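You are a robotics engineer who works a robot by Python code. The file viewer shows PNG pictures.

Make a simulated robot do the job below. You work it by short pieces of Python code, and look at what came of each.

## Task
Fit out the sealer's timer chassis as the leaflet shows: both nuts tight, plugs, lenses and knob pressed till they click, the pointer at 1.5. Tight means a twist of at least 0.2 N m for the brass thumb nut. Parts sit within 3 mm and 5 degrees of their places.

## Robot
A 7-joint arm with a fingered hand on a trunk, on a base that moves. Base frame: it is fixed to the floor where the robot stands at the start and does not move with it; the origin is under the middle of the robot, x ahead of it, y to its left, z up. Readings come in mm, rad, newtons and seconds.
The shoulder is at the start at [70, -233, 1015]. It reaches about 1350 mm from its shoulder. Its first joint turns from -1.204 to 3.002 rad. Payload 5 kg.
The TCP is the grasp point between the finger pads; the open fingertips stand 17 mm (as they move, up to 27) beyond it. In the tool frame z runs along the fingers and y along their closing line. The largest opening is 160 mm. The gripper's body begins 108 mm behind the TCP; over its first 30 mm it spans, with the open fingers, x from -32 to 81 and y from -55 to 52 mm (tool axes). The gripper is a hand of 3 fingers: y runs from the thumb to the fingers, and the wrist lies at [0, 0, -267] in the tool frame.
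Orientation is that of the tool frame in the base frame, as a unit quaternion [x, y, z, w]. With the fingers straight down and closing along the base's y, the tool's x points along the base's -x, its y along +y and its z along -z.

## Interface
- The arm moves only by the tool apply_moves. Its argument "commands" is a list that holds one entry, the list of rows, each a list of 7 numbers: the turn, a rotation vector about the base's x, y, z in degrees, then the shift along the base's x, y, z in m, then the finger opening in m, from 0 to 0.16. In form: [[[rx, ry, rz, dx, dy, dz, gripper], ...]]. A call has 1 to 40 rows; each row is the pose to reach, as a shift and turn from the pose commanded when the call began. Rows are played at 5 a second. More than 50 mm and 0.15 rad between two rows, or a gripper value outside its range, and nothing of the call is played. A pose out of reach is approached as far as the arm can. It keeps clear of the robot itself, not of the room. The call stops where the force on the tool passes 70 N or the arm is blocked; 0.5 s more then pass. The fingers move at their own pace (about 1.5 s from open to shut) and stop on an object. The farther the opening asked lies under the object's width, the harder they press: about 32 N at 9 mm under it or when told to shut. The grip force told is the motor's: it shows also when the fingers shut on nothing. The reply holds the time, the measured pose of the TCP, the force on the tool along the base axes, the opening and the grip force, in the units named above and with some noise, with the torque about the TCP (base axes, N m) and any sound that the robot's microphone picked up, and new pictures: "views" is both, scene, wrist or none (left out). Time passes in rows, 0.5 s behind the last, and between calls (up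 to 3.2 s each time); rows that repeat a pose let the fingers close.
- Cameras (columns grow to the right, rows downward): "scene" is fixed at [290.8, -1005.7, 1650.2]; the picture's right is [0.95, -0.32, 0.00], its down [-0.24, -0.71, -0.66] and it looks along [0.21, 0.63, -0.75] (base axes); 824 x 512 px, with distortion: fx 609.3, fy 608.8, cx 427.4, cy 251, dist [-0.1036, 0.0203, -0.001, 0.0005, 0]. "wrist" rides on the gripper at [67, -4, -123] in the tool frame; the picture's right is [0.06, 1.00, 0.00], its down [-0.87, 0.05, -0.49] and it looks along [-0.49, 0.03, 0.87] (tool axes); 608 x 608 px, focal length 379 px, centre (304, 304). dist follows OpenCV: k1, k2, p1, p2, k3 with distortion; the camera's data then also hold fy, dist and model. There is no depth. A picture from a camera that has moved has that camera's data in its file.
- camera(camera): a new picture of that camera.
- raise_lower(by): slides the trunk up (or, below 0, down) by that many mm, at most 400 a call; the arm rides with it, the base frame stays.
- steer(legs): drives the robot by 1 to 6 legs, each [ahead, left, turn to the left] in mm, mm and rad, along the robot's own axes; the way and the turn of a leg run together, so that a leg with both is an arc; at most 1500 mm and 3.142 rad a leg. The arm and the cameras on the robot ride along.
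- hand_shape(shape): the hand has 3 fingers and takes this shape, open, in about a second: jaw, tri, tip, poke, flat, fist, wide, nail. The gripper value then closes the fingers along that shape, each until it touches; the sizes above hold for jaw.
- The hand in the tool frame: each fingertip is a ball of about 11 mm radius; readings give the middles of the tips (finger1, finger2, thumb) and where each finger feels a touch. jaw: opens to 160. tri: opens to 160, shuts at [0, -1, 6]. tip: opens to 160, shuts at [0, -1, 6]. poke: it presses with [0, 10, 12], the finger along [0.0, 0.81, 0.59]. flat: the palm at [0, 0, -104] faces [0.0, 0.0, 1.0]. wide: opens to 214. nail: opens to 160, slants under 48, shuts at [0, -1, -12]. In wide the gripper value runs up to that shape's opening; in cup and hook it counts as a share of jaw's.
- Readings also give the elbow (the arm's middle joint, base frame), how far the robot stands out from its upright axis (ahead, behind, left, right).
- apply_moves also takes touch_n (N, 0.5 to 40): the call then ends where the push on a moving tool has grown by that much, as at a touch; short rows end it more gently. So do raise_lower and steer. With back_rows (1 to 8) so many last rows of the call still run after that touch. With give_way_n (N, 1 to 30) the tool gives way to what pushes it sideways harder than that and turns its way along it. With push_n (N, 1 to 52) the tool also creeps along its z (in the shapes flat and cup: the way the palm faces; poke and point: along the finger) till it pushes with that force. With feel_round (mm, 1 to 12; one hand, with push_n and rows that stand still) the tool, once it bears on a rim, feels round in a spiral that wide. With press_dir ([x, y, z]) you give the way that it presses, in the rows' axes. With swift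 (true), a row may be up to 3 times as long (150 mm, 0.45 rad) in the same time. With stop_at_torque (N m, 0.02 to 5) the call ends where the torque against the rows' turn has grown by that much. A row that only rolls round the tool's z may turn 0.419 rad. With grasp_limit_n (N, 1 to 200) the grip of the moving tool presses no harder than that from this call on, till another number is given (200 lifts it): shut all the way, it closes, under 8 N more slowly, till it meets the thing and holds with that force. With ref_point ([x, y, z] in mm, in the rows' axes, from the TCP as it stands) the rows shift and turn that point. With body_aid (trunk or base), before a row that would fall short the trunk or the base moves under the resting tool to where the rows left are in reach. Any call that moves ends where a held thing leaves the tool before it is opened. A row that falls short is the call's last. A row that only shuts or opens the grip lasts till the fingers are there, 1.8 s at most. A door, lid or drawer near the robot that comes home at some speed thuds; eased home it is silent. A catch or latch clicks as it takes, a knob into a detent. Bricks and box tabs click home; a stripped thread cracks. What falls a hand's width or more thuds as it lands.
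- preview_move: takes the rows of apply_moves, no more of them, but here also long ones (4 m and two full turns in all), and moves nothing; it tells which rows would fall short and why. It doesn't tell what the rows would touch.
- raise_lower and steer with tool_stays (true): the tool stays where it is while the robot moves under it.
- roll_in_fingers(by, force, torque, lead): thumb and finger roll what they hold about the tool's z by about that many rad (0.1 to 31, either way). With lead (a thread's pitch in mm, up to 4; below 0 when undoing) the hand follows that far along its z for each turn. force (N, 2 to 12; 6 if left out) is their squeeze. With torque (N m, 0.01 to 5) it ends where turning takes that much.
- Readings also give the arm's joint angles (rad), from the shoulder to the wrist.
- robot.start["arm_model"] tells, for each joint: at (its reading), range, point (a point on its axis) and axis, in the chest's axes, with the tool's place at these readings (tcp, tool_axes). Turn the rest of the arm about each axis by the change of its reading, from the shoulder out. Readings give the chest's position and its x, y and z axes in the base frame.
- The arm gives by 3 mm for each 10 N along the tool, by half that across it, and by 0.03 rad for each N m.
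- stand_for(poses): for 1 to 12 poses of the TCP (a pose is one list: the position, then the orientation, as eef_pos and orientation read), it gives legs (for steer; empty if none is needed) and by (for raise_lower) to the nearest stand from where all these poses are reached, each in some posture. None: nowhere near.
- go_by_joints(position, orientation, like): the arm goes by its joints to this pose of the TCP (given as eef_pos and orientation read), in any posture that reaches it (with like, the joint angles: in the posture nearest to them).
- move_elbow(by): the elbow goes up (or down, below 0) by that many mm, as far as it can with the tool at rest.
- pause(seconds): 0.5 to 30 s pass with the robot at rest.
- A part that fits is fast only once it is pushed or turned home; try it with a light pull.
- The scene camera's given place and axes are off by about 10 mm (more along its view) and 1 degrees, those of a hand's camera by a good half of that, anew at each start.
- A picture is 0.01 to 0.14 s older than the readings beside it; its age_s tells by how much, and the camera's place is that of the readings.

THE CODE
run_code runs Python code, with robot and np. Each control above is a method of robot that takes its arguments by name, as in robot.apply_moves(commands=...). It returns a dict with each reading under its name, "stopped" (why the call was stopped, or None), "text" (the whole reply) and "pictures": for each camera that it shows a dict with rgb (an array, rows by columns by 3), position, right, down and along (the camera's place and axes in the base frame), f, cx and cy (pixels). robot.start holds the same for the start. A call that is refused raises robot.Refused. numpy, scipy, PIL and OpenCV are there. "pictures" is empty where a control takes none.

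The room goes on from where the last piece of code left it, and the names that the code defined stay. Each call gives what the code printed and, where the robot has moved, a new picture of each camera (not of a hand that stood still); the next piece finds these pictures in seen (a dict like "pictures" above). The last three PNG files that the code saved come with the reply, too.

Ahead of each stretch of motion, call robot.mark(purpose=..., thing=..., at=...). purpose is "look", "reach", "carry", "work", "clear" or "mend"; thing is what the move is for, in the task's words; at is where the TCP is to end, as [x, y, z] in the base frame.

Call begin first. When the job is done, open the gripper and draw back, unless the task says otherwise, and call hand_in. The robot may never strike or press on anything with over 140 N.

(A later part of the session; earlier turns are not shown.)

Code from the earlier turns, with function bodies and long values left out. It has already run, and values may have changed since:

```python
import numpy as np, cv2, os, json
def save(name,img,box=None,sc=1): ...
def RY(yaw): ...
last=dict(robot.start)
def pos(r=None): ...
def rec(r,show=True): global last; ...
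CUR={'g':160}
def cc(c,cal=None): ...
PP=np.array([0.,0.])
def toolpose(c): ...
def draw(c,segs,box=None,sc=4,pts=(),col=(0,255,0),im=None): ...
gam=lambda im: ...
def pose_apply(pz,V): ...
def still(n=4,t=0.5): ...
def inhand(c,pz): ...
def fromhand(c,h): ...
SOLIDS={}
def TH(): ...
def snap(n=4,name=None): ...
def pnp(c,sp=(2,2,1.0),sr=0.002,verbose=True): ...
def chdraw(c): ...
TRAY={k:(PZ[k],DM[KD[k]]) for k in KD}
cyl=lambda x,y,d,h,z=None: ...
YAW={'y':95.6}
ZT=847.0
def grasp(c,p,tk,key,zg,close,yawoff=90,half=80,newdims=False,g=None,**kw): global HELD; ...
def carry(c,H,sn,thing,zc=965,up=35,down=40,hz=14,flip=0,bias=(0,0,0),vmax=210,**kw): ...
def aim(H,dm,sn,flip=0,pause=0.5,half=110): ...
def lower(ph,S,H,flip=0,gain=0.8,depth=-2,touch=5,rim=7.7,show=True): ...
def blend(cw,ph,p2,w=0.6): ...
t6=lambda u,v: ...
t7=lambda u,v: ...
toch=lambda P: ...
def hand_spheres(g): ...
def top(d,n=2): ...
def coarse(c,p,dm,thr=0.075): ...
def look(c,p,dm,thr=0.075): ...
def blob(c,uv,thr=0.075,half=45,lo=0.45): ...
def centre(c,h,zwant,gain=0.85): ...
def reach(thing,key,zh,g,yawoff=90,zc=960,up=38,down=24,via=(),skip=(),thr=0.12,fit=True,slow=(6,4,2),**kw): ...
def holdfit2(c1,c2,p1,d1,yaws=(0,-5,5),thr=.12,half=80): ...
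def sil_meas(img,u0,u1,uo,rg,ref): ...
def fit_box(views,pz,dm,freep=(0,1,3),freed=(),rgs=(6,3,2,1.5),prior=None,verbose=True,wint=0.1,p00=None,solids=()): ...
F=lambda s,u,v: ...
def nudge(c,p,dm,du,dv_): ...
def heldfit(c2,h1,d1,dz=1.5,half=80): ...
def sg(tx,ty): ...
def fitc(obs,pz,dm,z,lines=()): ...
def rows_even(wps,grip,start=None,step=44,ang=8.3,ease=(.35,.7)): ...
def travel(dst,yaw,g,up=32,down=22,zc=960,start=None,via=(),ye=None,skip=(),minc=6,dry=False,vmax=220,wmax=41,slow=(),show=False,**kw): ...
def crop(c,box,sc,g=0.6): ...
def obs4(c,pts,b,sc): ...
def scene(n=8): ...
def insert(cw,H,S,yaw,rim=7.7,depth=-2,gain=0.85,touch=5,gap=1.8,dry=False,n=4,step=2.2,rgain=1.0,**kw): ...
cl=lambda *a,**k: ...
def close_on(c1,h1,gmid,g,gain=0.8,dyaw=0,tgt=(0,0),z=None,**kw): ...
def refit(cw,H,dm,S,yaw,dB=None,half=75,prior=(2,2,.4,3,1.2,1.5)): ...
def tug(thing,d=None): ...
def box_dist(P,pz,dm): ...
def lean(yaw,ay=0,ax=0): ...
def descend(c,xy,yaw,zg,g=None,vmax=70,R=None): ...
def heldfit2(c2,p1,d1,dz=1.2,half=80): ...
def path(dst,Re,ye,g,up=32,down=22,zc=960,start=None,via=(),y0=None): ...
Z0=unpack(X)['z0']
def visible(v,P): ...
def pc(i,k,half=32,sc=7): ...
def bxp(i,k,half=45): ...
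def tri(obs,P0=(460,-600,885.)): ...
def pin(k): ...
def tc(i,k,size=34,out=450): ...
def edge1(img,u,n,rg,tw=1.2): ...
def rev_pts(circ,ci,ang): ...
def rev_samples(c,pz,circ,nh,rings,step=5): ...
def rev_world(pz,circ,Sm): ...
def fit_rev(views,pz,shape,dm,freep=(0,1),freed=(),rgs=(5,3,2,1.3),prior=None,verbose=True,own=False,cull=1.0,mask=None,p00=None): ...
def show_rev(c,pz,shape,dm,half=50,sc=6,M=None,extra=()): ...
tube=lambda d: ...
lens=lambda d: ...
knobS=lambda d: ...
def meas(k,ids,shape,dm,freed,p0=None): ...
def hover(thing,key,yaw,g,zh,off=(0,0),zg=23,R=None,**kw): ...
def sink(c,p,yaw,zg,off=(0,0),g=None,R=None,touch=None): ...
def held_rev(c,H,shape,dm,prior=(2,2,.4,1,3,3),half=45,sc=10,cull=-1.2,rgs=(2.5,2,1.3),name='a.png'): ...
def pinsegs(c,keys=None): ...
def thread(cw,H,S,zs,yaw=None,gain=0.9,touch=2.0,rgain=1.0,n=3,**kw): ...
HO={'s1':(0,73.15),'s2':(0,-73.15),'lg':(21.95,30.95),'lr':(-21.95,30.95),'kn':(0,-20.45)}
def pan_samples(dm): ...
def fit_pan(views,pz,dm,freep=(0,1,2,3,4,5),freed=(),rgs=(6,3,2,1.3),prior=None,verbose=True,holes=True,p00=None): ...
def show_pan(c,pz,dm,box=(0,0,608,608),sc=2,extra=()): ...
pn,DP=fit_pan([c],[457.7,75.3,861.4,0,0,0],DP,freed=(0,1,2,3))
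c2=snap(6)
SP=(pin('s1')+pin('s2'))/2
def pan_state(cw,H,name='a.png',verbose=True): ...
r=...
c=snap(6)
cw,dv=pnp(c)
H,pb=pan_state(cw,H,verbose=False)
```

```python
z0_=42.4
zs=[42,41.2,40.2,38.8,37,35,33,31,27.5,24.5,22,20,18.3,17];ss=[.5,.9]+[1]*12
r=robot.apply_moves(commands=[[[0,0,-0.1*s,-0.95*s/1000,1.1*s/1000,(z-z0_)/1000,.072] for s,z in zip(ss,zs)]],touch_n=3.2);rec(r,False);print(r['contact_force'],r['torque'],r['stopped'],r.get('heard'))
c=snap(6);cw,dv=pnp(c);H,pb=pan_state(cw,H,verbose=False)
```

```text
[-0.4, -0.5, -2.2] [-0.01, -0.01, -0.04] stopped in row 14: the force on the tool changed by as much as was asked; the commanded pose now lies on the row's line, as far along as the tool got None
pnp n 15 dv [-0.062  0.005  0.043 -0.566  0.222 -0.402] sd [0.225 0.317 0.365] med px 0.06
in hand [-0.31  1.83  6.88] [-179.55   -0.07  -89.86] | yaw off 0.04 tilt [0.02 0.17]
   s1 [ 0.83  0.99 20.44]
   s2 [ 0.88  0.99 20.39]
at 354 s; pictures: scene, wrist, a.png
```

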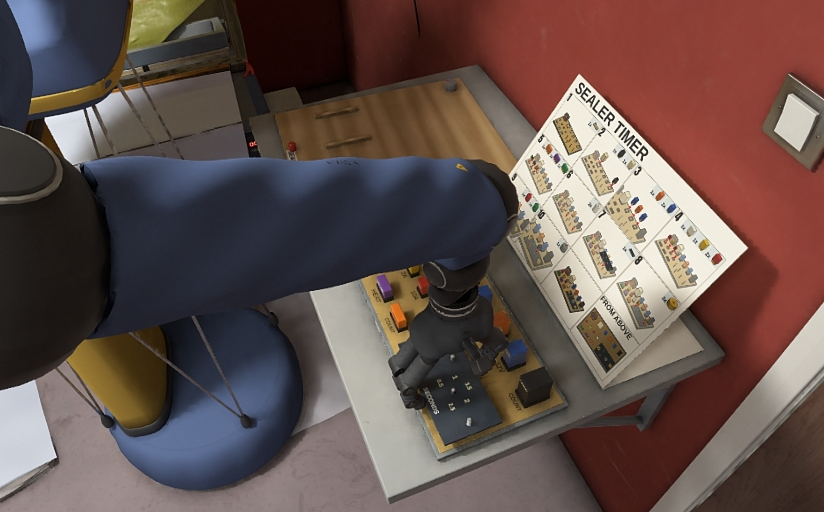

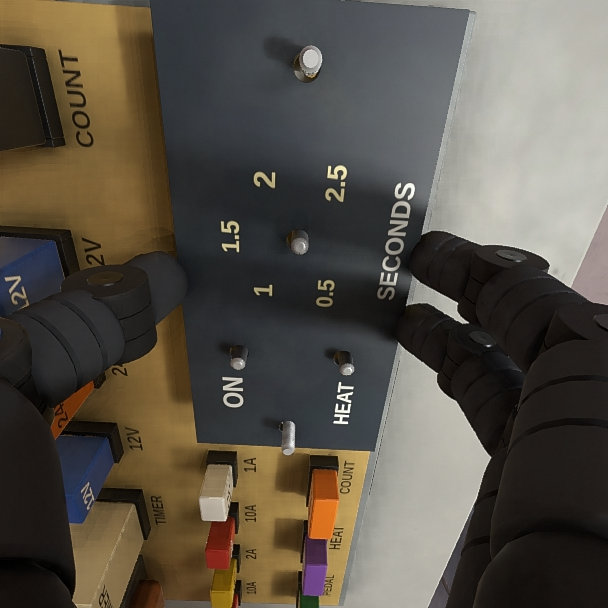

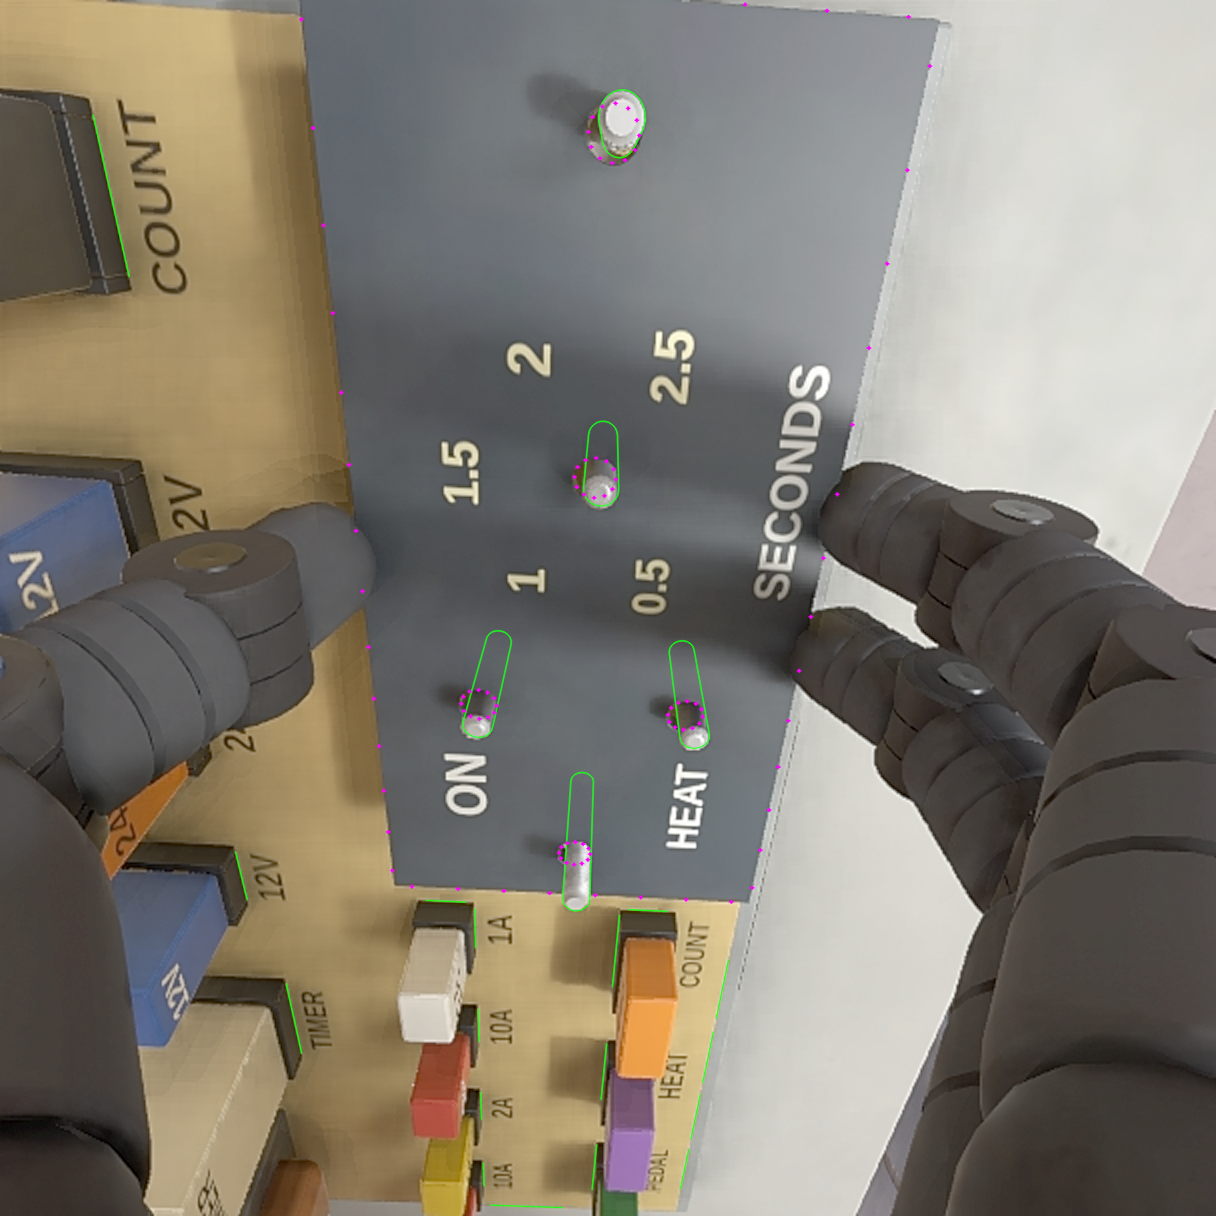

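```python
robot.mark(purpose='clear',thing='panel',at=[float(v) for v in pos()+[0,0,40]])
r=robot.apply_moves(commands=[[[0,0,0,-.0006,-.0007,-.0006,.072],[0,0,0,-.0006,-.0007,-.0006,.098],[0,0,0,-.0006,-.0007,-.0006,.098]]]);CUR['g']=98;rec(r)
HELD=None;SOLIDS['panel']=(np.r_[pose_apply(np.r_[SP,TH(),0,0],[0,-1,0]).ravel(),TH(),0,0],np.array([88,176.4,0,24.2]))
c=snap(8);cw,dv=pnp(c);vPan=cw
PAN,_=fit_pan([cw],pb,DP,rgs=(4,2,1.3),holes=False);print(PAN[:3]-SP,PAN[3]-TH(),PAN[4:])
save('a.png',show_pan(cw,PAN,DP,extra=chdraw(cw)+pinsegs(cw)))
for yw in (94,120,150,184): print(yw,cl(np.r_[TRAY['nut1'][0][:2],ZT+20],RY(yw),36,skip=('t_nut1',)))
```

```text
clock: 355.9 | eef_pos: [459.2, -597.7, 884.2] | contact_force: [0.1, -0.8, 0.3] | mean force: [-0.42, 0.06, -0.34] | torque: [-0.02, 0.03, 0.02] | grip_width: 99.1 | grip_force: 0.1 | shape: tip | fingertips: [[15.0, 60.1, 5.5], [-14.3, 59.9, 6.6], [-0.3, -60.5, 4.8]] | joint angles: [1.536, 1.321, -2.112, 1.902, -1.026, -0.199, -1.173] | joints allow a turn about the tool's z of: [4.189, -1.745] | stops so far: 1 | yaw 94.21 tilt [ 0.012 -0.324]
pnp n 16 dv [-0.025 -0.006 -0.035  0.784 -0.03  -0.783] sd [0.226 0.327 0.361] med px 0.08
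pose [ 455.61 -598.16  877.16    4.25    0.01    0.08] dims  n 37 med 0.08 sd [0.04 0.07 0.05 0.03 0.05 0.14]
[ 0.478  0.846 24.443] 0.13313567574412577 [0.01  0.077]
94 [('t_lg', -3.1), ('t_nut2', 70.4), ('c_trafo', 121.5)]
120 [('t_lg', 1.2), ('t_nut2', 89.3), ('c_trafo', 119.2)]
150 [('t_lg', 19.4), ('t_nut2', 106.4), ('c_F1', 111.6)]
184 [('t_lg', 38.5), ('t_nut2', 85.0), ('c_trafo', 105.5)]
at 356 s; pictures: scene, wrist, a.png
```

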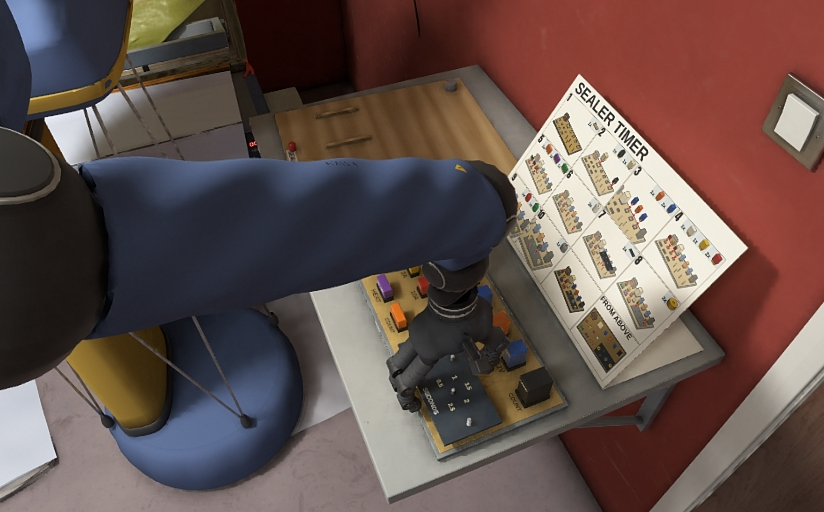

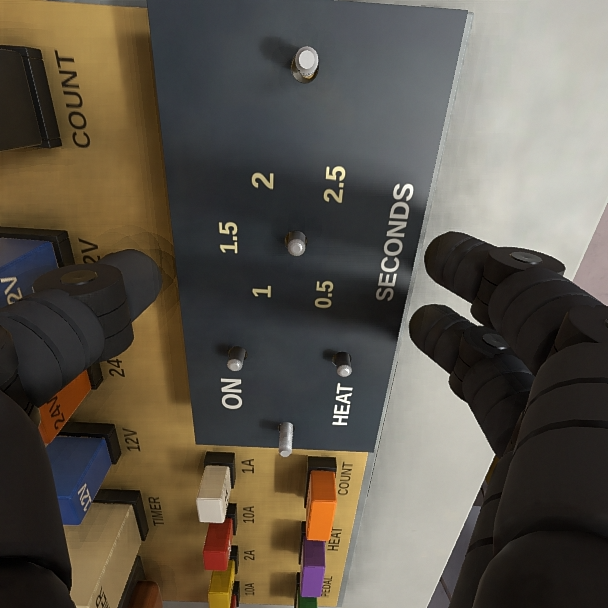

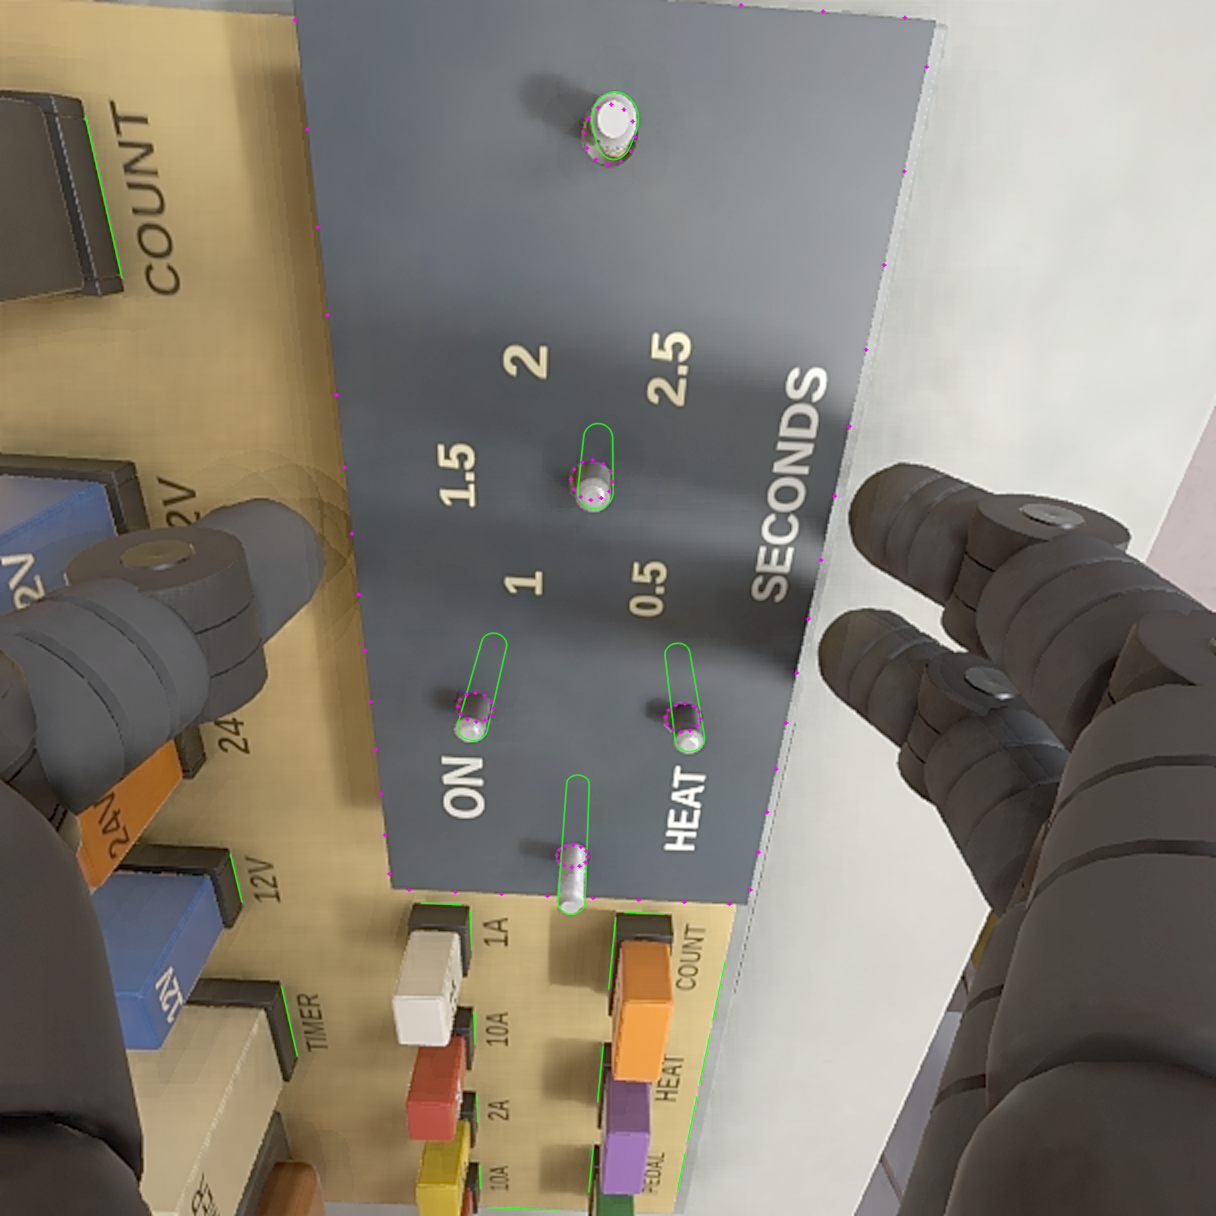

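```python
DN=np.array([24.9,11.8,6.65])
c=hover('brass thumb nut','nut1',150,36,46,off=(0,2.8),zg=20,up=38,down=24,zc=935,minc=3,vmax=200)
p,_=fit_rev([c],np.r_[TRAY['nut1'][0][:2],ZT,0,0,0],tube,DN,rgs=(8,5,3,2,1.3));save('a.png',show_rev(c,p,tube,DN,70,6,fit_rev.MS[0]))
pz,_=fit_rev([c],p,tube,DN,freep=(0,1,2),rgs=(2,1.3))
```

```text
20 rows [('c_panel', 3.2), ('c_V2', 13.8), ('c_TIMER', 16.8)] every row is in reach
[ 464.156 -127.588  892.639] [1.449, 0.543, -2.04, 2.128, -1.157, -0.368, -1.141]
pose [ 463.91 -130.48  847.      0.      0.      0.  ] dims  n 58 med 0.12 sd [0.03 0.03] 
pose [ 463.87 -130.46  846.91    0.      0.      0.  ] dims  n 58 med 0.11 sd [0.11 0.07 0.3 ]
at 361 s; pictures: scene, wrist, a.png
```

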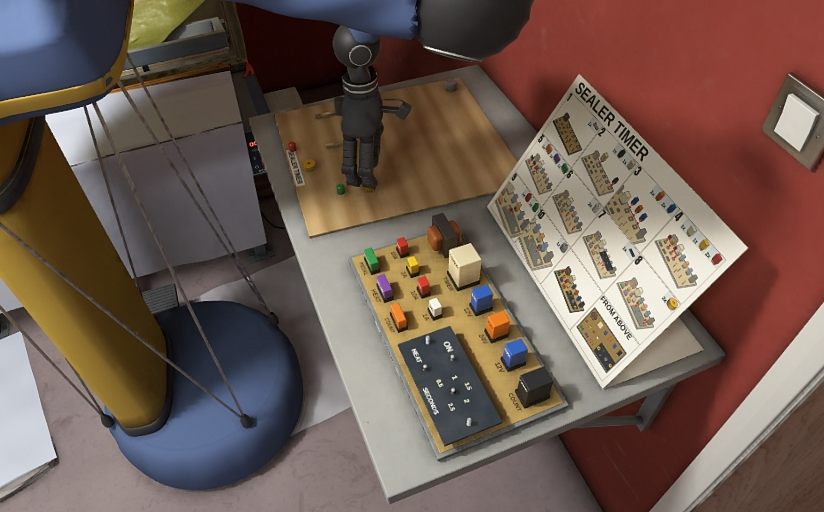

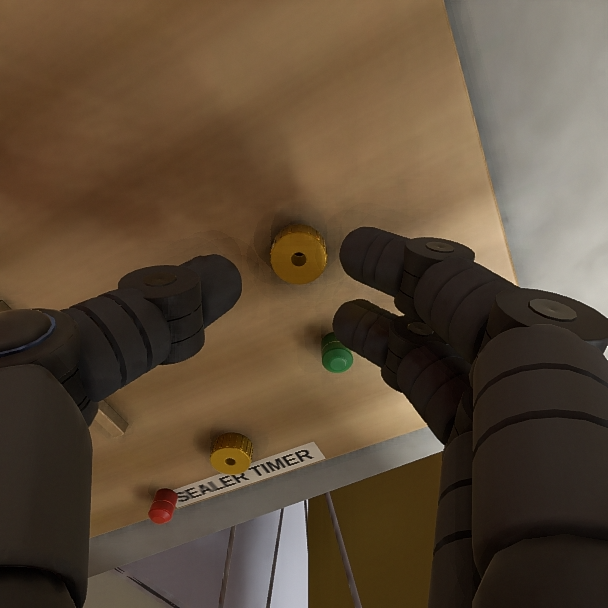

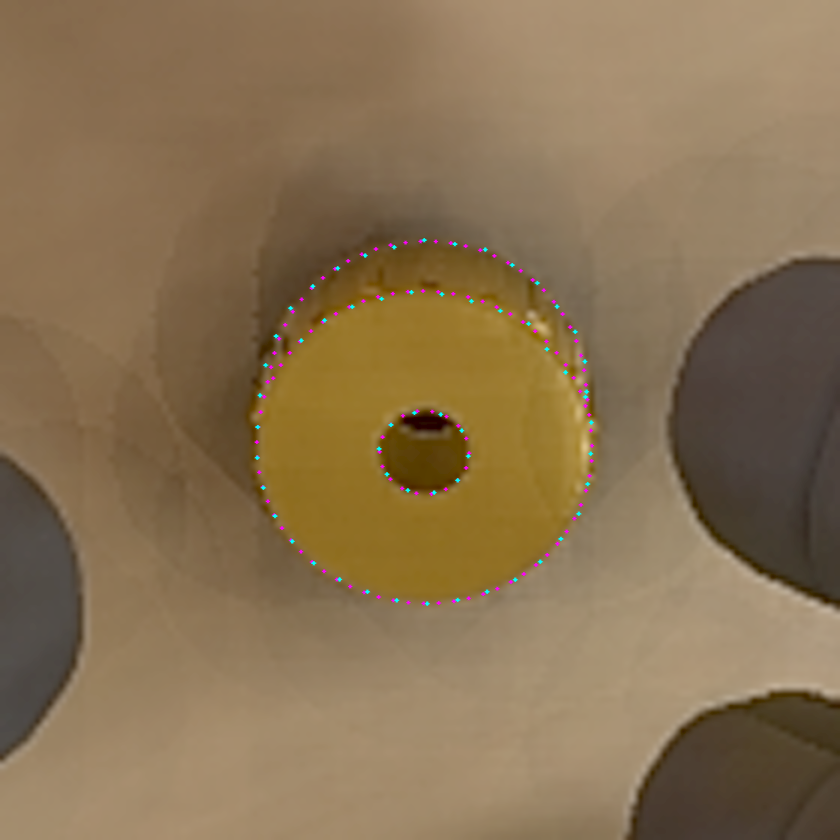

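```python
cN=c
def land(c,p,yaw,off,g=None,ztouch=20.5,touch=2.5,R=None,base=None):
    base=ZT if base is None else base
    Rg=RY(yaw) if R is None else R;xy=p[:2]-Rg.apply([off[0],off[1],0])[:2];p0,R0_=toolpose(c);YAW['y']=yaw;g0=CUR['g'];g=g0 if g is None else g
    rv=(Rg*R0_.inv()).as_rotvec(degrees=True);d=xy-p0[:2];z=p0[2]-base;zs=[]
    while z>ztouch-3.5: z-=min(4.8,max(1.6,(z-ztouch-1)*0.6));zs.append(z)
    rows=[[*(rv*s),*(d*s/1000),(z+base-p0[2])/1000,(g0+(g-g0)*s)/1000] for i,z in enumerate(zs) for s in[min(1,(i+1)/3)]]
    r=robot.apply_moves(commands=[[[float(a) for a in rw] for rw in rows]],touch_n=touch);CUR['g']=g;rec(r,False)
    print('land:',len(rows),r['contact_force'],r.get('touch'),r['stopped'] and r['stopped'][:18],r['fingertips']);return snap(6)
c1=land(c,p,150,(0,2.8),g=32)
p1,_=fit_rev([c1],p,tube,DN,freep=(0,1,2),rgs=(6,3,2,1.3),prior=[5,5,1,1,1,1]);h1=inhand(c1,p1);print(h1[0]);save('a.png',show_rev(c1,p1,tube,DN,90,5,fit_rev.MS[0]))
```

```text
land: 10 [-0.3, -0.6, 2.1] [None, None, [3.2, -31.1, 19.0]] stopped in row 9:  [[14.8, 26.7, 5.6], [-15.5, 26.1, 5.9], [0.1, -28.7, 5.6]]
pose [ 462.82 -131.08  848.27    0.      0.      0.  ] dims  n 66 med 0.14 sd [0.1  0.06 0.21] 
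[ 0.064  2.183 19.337]
at 363 s; pictures: scene, wrist, a.png
```

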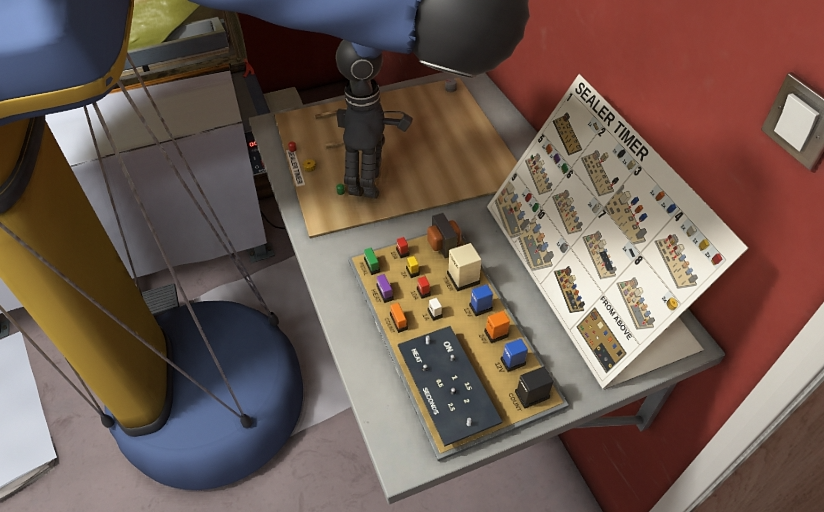

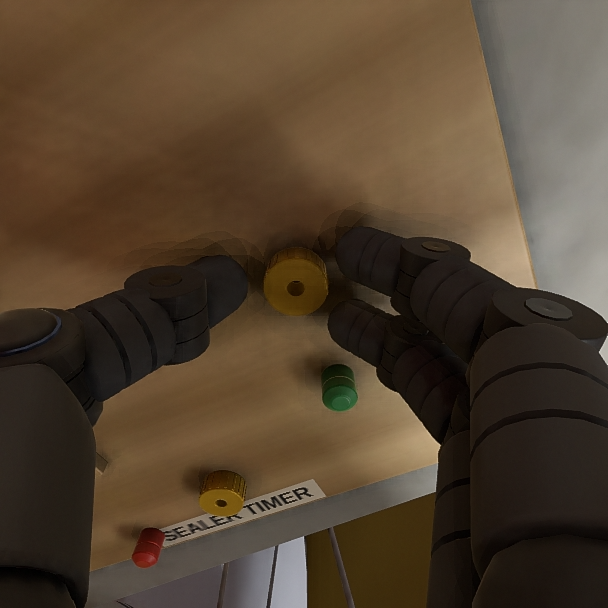

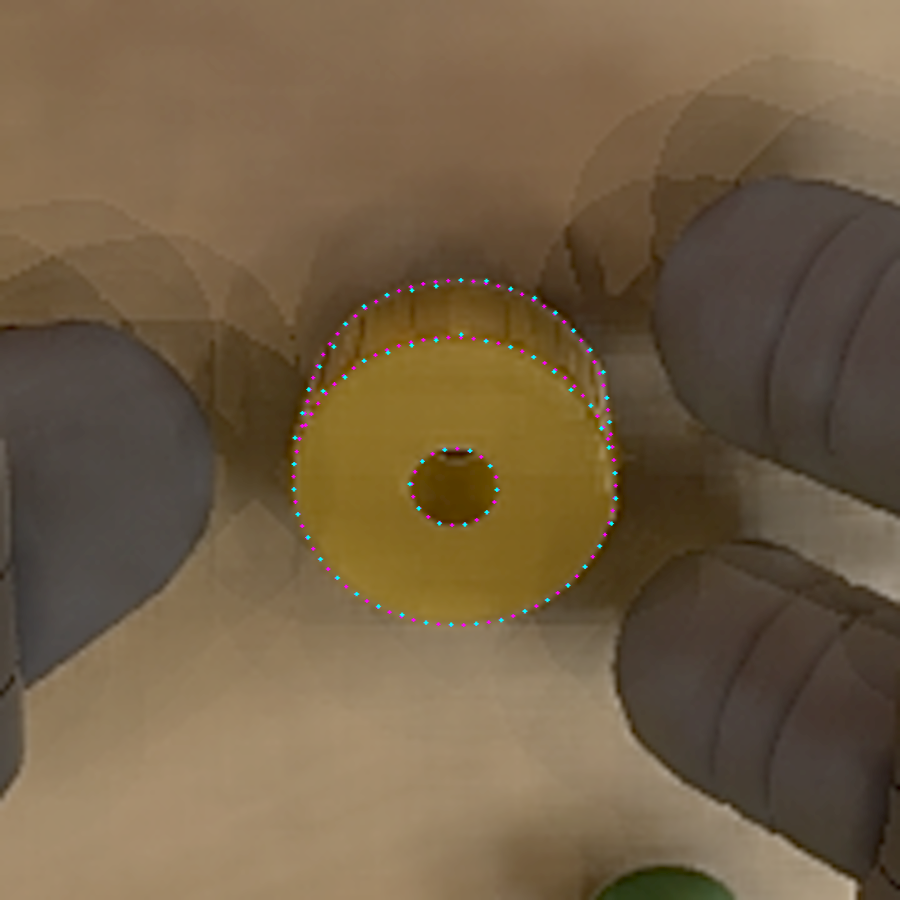

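```python
r=robot.apply_moves(commands=[[[0,0,0,0,0,-0.0005,.024],[0,0,0,0,0,-0.001,.0],[0,0,0,0,0,-0.001,.0]]],grasp_limit_n=10);CUR['g']=0;rec(r)
c2=snap(8);H,p2=held_rev(c2,(h1[0]+[0,1,-.3],h1[1]),tube,DN,rgs=(5,3,2,1.3),half=55,sc=8,prior=(3,3,.7,1,3,3))
```

```text
clock: 364.0 | eef_pos: [466.1, -128.7, 866.7] | contact_force: [-1.4, -0.4, 0.4] | torque: [0.01, -0.01, 0.04] | grip_width: 21.2 | grip_force: 10.0 | shape: tip | fingertips: [[15.5, 17.3, 3.9], [-14.8, 18.4, 4.3], [0.3, -17.0, 1.6]] | touch: [[8.1, 11.7, 7.4], [-10.0, 10.1, 7.1], [0.6, -7.9, 7.1]] | joint angles: [1.412, 0.536, -2.051, 2.087, -1.14, -0.389, -1.175] | joints allow a turn about the tool's z of: [4.189, -1.92] | stops so far: 1 | stopped in row 1: the held thing left the tool; the commanded pose is now the measured one | yaw 149.87 tilt [-0.17  -0.191]
pose [ 463.24 -132.83  847.43   -0.03    0.17   -1.57] dims  n 42 med 0.16 sd [0.14 0.15 0.31 0.63 0.38] 
in hand foot [ 0.21  3.35 19.37] top [-0.08  3.61  7.58] tilt [ 0.2 -1.6]
at 364 s; pictures: scene, wrist, a.png
```

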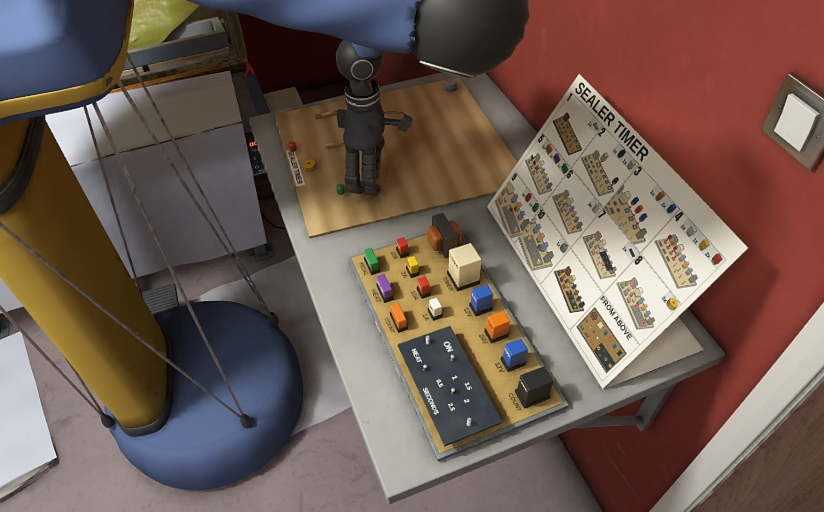

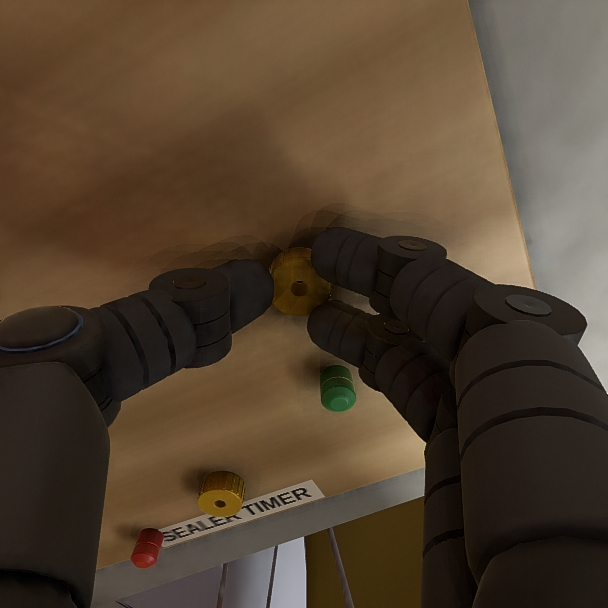

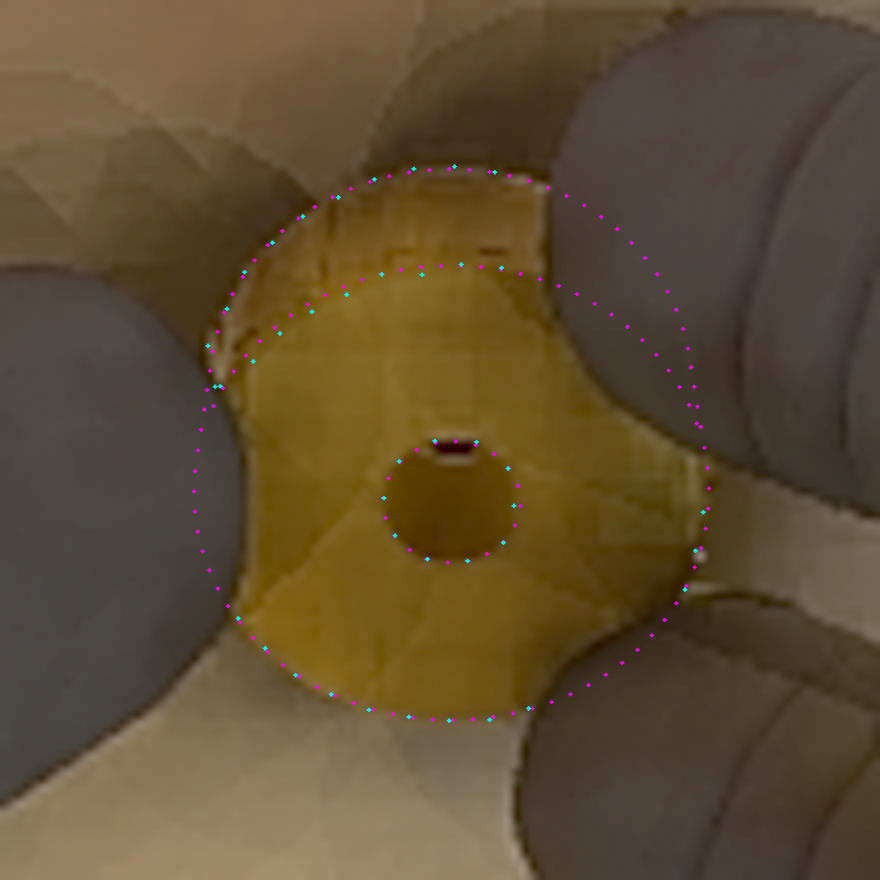

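```python
robot.mark(purpose='mend',thing='brass thumb nut: grip anew with the nail shape',at=[float(v) for v in pos()])
r=robot.apply_moves(commands=[[[0,0,0,0,0,0.001,.034],[0,0,0,0,0,0.006,.045],[0,0,0,0,0,0.012,.06]]]);rec(r,False);print(r['stopped'],r.get('touch'),r['contact_force'])
r=robot.hand_shape(shape='nail');rec(r)
r=robot.apply_moves(commands=[[[0,0,0,0,0,0,.036],[0,0,0,0,0,0,.036]]]);CUR['g']=36;rec(r)
c=snap(6);p,_=fit_rev([c],p2*[1,1,1,1,0,0],tube,DN,freep=(0,1,2),rgs=(6,3,2,1.3),prior=[5,5,1,1,1,1]);print(inhand(c,p)[0])
scc=scene();save('b.png',crop(scc,(320,120,400,215),10,0.7))
```

```text
None None [0.0, 0.2, -0.2]
clock: 366.0 | eef_pos: [466.0, -128.9, 879.5] | contact_force: [0.3, -0.2, -0.2] | torque: [-0.03, 0.0, 0.0] | grip_width: 159.5 | grip_force: 0.0 | shape: nail | fingertips: [[15.0, 88.9, 7.0], [-14.7, 88.6, 7.3], [0.0, -89.5, 6.3]] | joint angles: [1.428, 0.539, -2.042, 2.103, -1.155, -0.375, -1.159] | stops so far: 1 | yaw 149.87 tilt [-0.17  -0.191]
clock: 369.0 | eef_pos: [466.0, -128.8, 879.6] | contact_force: [0.5, 0.3, 0.1] | mean force: [0.05, -0.17, 0.06] | torque: [-0.05, 0.01, 0.01] | grip_width: 36.6 | grip_force: 0.1 | shape: nail | fingertips: [[14.7, 28.2, -11.7], [-14.6, 27.8, -12.0], [0.2, -30.1, -13.1]] | joint angles: [1.428, 0.539, -2.042, 2.103, -1.155, -0.375, -1.159] | joints allow a turn about the tool's z of: [4.189, -1.92] | stops so far: 1 | yaw 149.87 tilt [-0.17  -0.191]
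pose [ 462.94 -132.19  847.26   -0.03    0.     -0.  ] dims  n 63 med 0.13 sd [0.1  0.06 0.25] 
[-0.582  3.273 32.867]
at 369 s; pictures: scene, wrist, b.png
```

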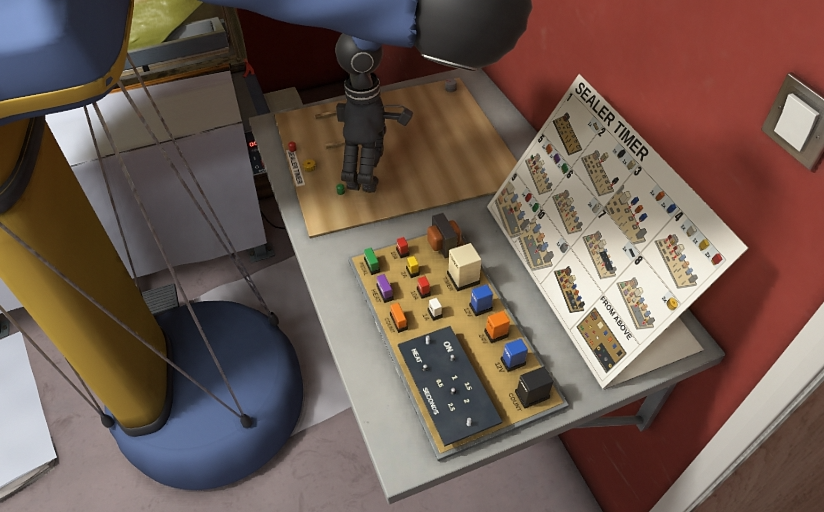

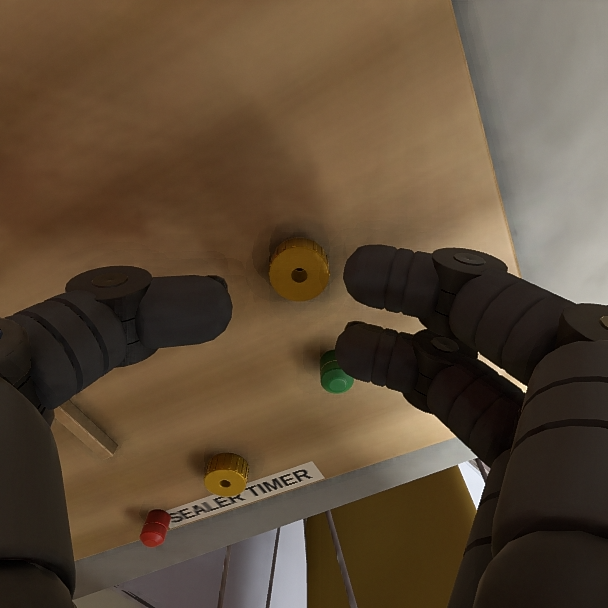

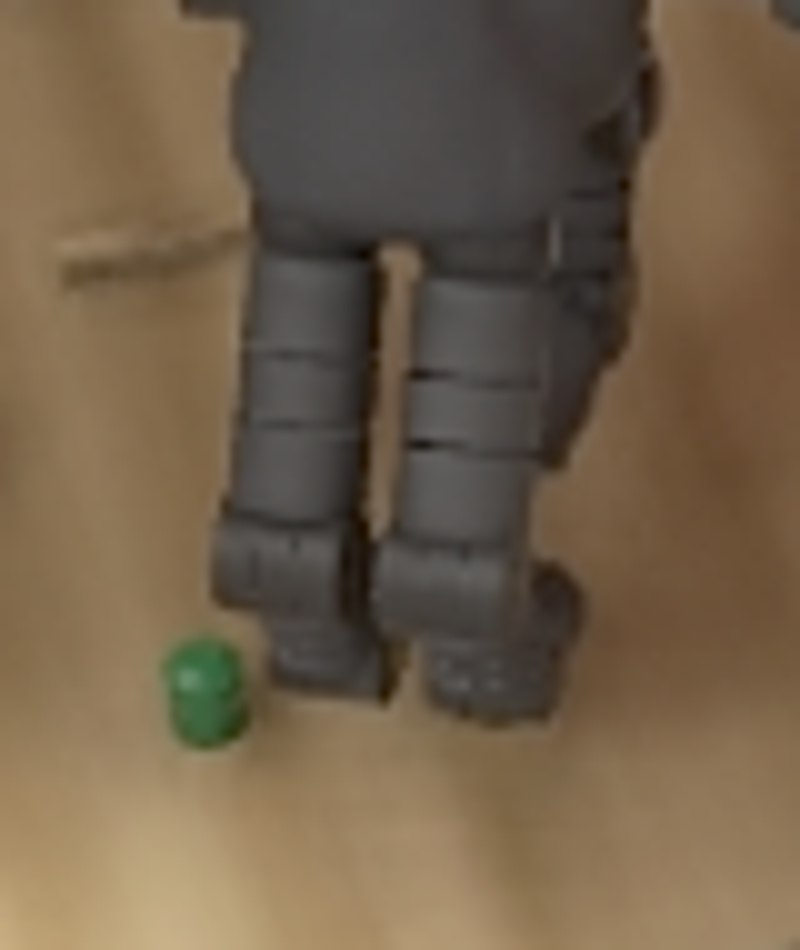

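```python
def ht(c,uv,x):
    d=cc(c);tp,tR=toolpose(c);ray=d['Rn'].T@np.array([(uv[0]-d['cx']-PP[0])/d['f'],(uv[1]-d['cy']-PP[1])/d['f'],1]);o=tR.inv().apply(d['position']-tp);v=tR.inv().apply(ray);return o+v*(x-o[0])/v[0]
for xs in ((12,26),(13.5,27.5)):
    print('tip ',ht(cN,(160,279),xs[0]).round(1),ht(cN,(437,246),xs[1]).round(1),cN['tips'].round(0).tolist())
    print('nail',ht(c,(108,279),xs[0]).round(1),ht(c,(470,258),xs[1]).round(1),c['tips'].round(0).tolist())
save('a.png',crop(c,(50,220,530,400),3,0.45))
```

```text
tip  [ 12.  -40.7 -15.2] [26.  46.5 -9. ] [[15.0, 28.0, 6.0], [-15.0, 29.0, 7.0], [0.0, -30.0, 5.0]]
nail [ 12.  -56.  -17.2] [ 26.   53.7 -18. ] [[15.0, 28.0, -12.0], [-15.0, 28.0, -12.0], [0.0, -30.0, -13.0]]
tip  [ 13.5 -39.5 -18.2] [ 27.5  44.9 -13.3] [[15.0, 28.0, 6.0], [-15.0, 29.0, 7.0], [0.0, -30.0, 5.0]]
nail [ 13.5 -54.4 -20.1] [ 27.5  51.8 -21.9] [[15.0, 28.0, -12.0], [-15.0, 28.0, -12.0], [0.0, -30.0, -13.0]]
at 369 s; pictures: a.png
```

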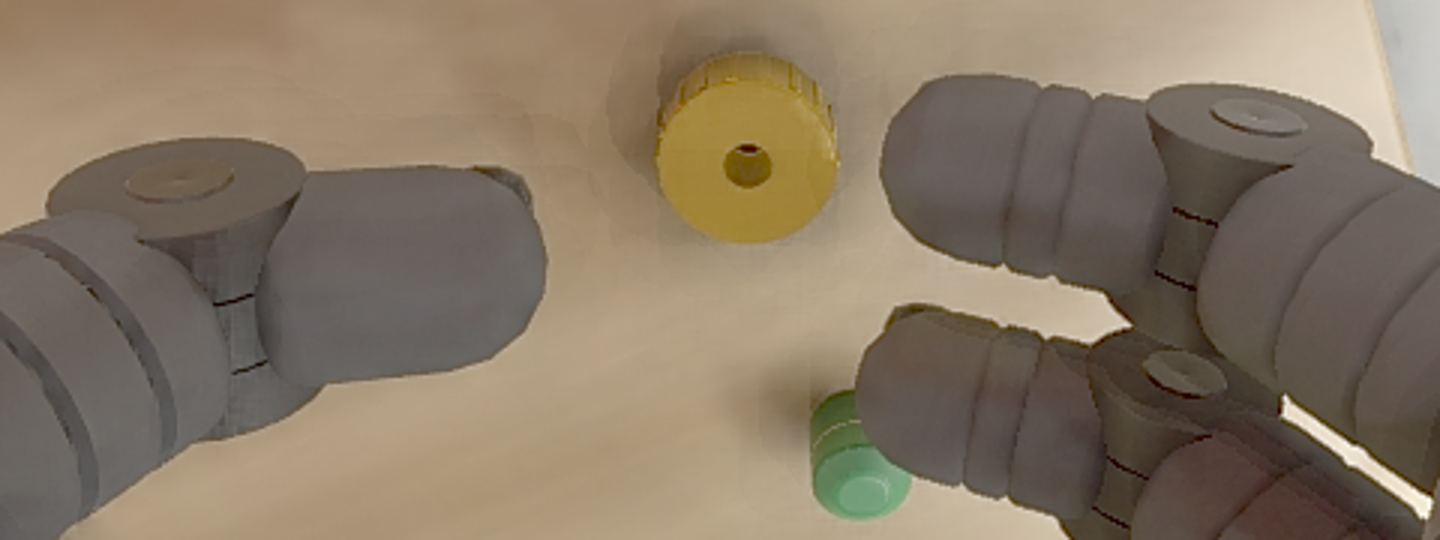

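```python
SHAPE={'s':'nail'}
_hs=hand_spheres if '_hs' not in globals() else _hs
def hand_spheres(g):
    if SHAPE['s']!='nail' or g>60: return _hs(g)
    t=g/2+11;out=[]
    for x,sg_,r in((15,1,11),(-15,1,11),(0,-1,12)):
        tip=np.array([x,sg_*t,-11.5 if sg_>0 else -12.5]);dip=np.array([x,sg_*(t+25),-19.]);pip=np.array([x,sg_*(t*.6+55),-55.]);base=np.array([x,sg_*42,-100.])
        for a,b,r0,r1 in((tip,dip,r,13),(dip,pip,13,14.5),(pip,base,15,16)):
            for s in np.linspace(0,1,6): out.append(np.r_[a+(b-a)*s,r0+(r1-r0)*s])
    out+=[[0,25,-135,42],[0,-25,-135,42],[0,0,-180,55],[0,0,-267,65],[0,0,-340,70],[76,-4,-135,25],[-45,0,-165,25]]
    return np.array(out,float)
print(cl(np.r_[p[:2],ZT],RY(150),36,skip=('t_nut1',)))
robot.mark(purpose='reach',thing='brass thumb nut',at=[float(p[0]),float(p[1]),ZT])
c1=land(c,p,150,(0,2.8),ztouch=0.5)
p1,_=fit_rev([c1],p,tube,DN,freep=(0,1,2),rgs=(6,3,2,1.3),prior=[5,5,1,1,1,1]);h1=inhand(c1,p1);print(h1[0]);save('a.png',show_rev(c1,p1,tube,DN,110,4,fit_rev.MS[0]))
```

```text
[('t_lg', 19.4), ('c_F1', 97.3), ('c_PEDAL', 99.6)]
land: 11 [-0.6, 1.1, 0.7] [[17.9, 22.1, -1.1], [-10.5, 21.9, -1.8], None] stopped in row 9:  [[15.2, 29.2, -12.3], [-14.6, 27.8, -12.0], [0.2, -30.1, -13.1]]
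pose [ 463.85 -132.86  847.43   -0.03    0.     -0.  ] dims  n 71 med 0.23 sd [0.08 0.05 0.16] 
[ 0.921  3.081 -0.774]
at 371 s; pictures: scene, wrist, a.png
```

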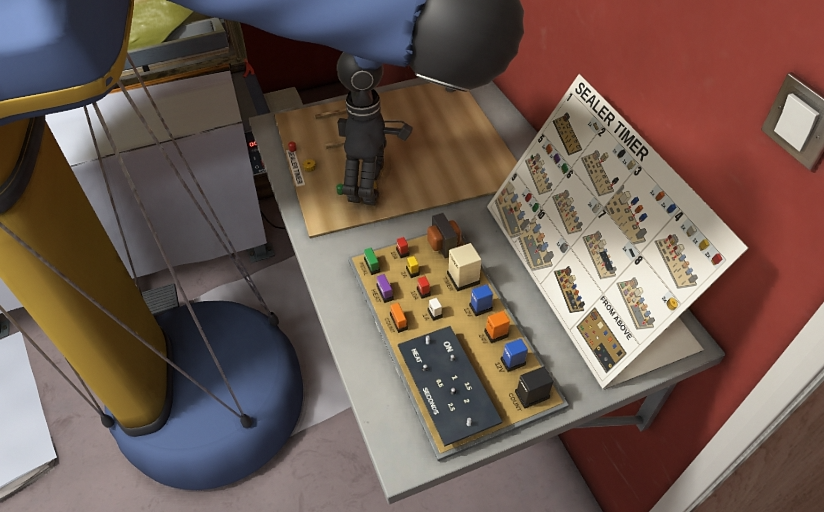

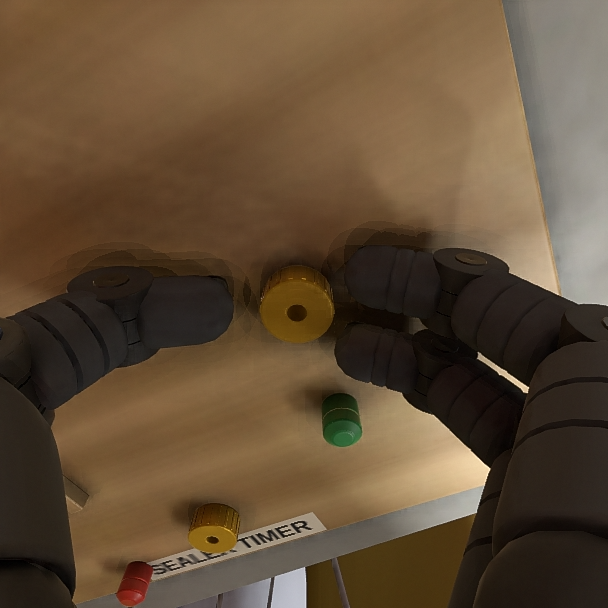

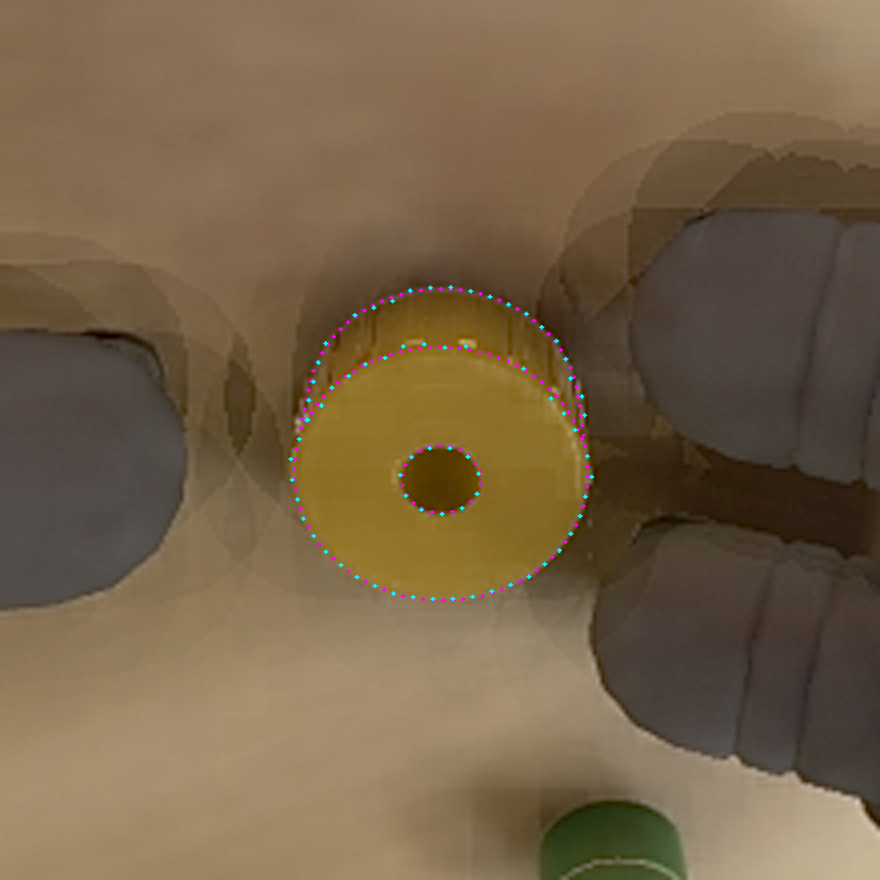

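```python
r=robot.apply_moves(commands=[[[0,0,0,0,0,0,0.0],[0,0,0,0,0,0,0.0]]],grasp_limit_n=8,push_n=3);CUR['g']=0;rec(r)
c2=snap(8);H,p2=held_rev(c2,(h1[0]+[-.3,0.3,-.6],h1[1]),tube,DN,rgs=(5,3,2,1.3),half=60,sc=8,prior=(3,3,.7,1,3,3))
```

```text
clock: 372.7 | eef_pos: [464.9, -128.8, 847.5] | contact_force: [-0.4, -1.6, 6.0] | mean force: [-0.32, -0.3, 4.17] | torque: [-0.03, 0.08, 0.07] | grip_width: 13.8 | grip_force: 5.2 | shape: nail | fingertips: [[14.8, 17.5, -12.1], [-15.0, 15.7, -11.2], [0.4, -20.8, -13.4]] | touch: [[10.9, 12.7, -7.6], [-13.4, 12.1, -3.3], [0.1, -13.9, -9.3]] | joint angles: [1.381, 0.534, -2.054, 2.059, -1.124, -0.41, -1.201] | joints allow a turn about the tool's z of: [4.189, -1.92] | stops so far: 1 | yaw 149.87 tilt [-0.17  -0.191]
pose [ 463.79 -131.39  848.93   -0.07   -2.08   -2.64] dims  n 49 med 0.15 sd [0.11 0.12 0.23 0.44 0.28] 
in hand foot [ 1.57  1.42 -0.88] top [  0.86   1.37 -12.66] tilt [-2.1 -2.6]
at 373 s; pictures: scene, wrist, a.png
```

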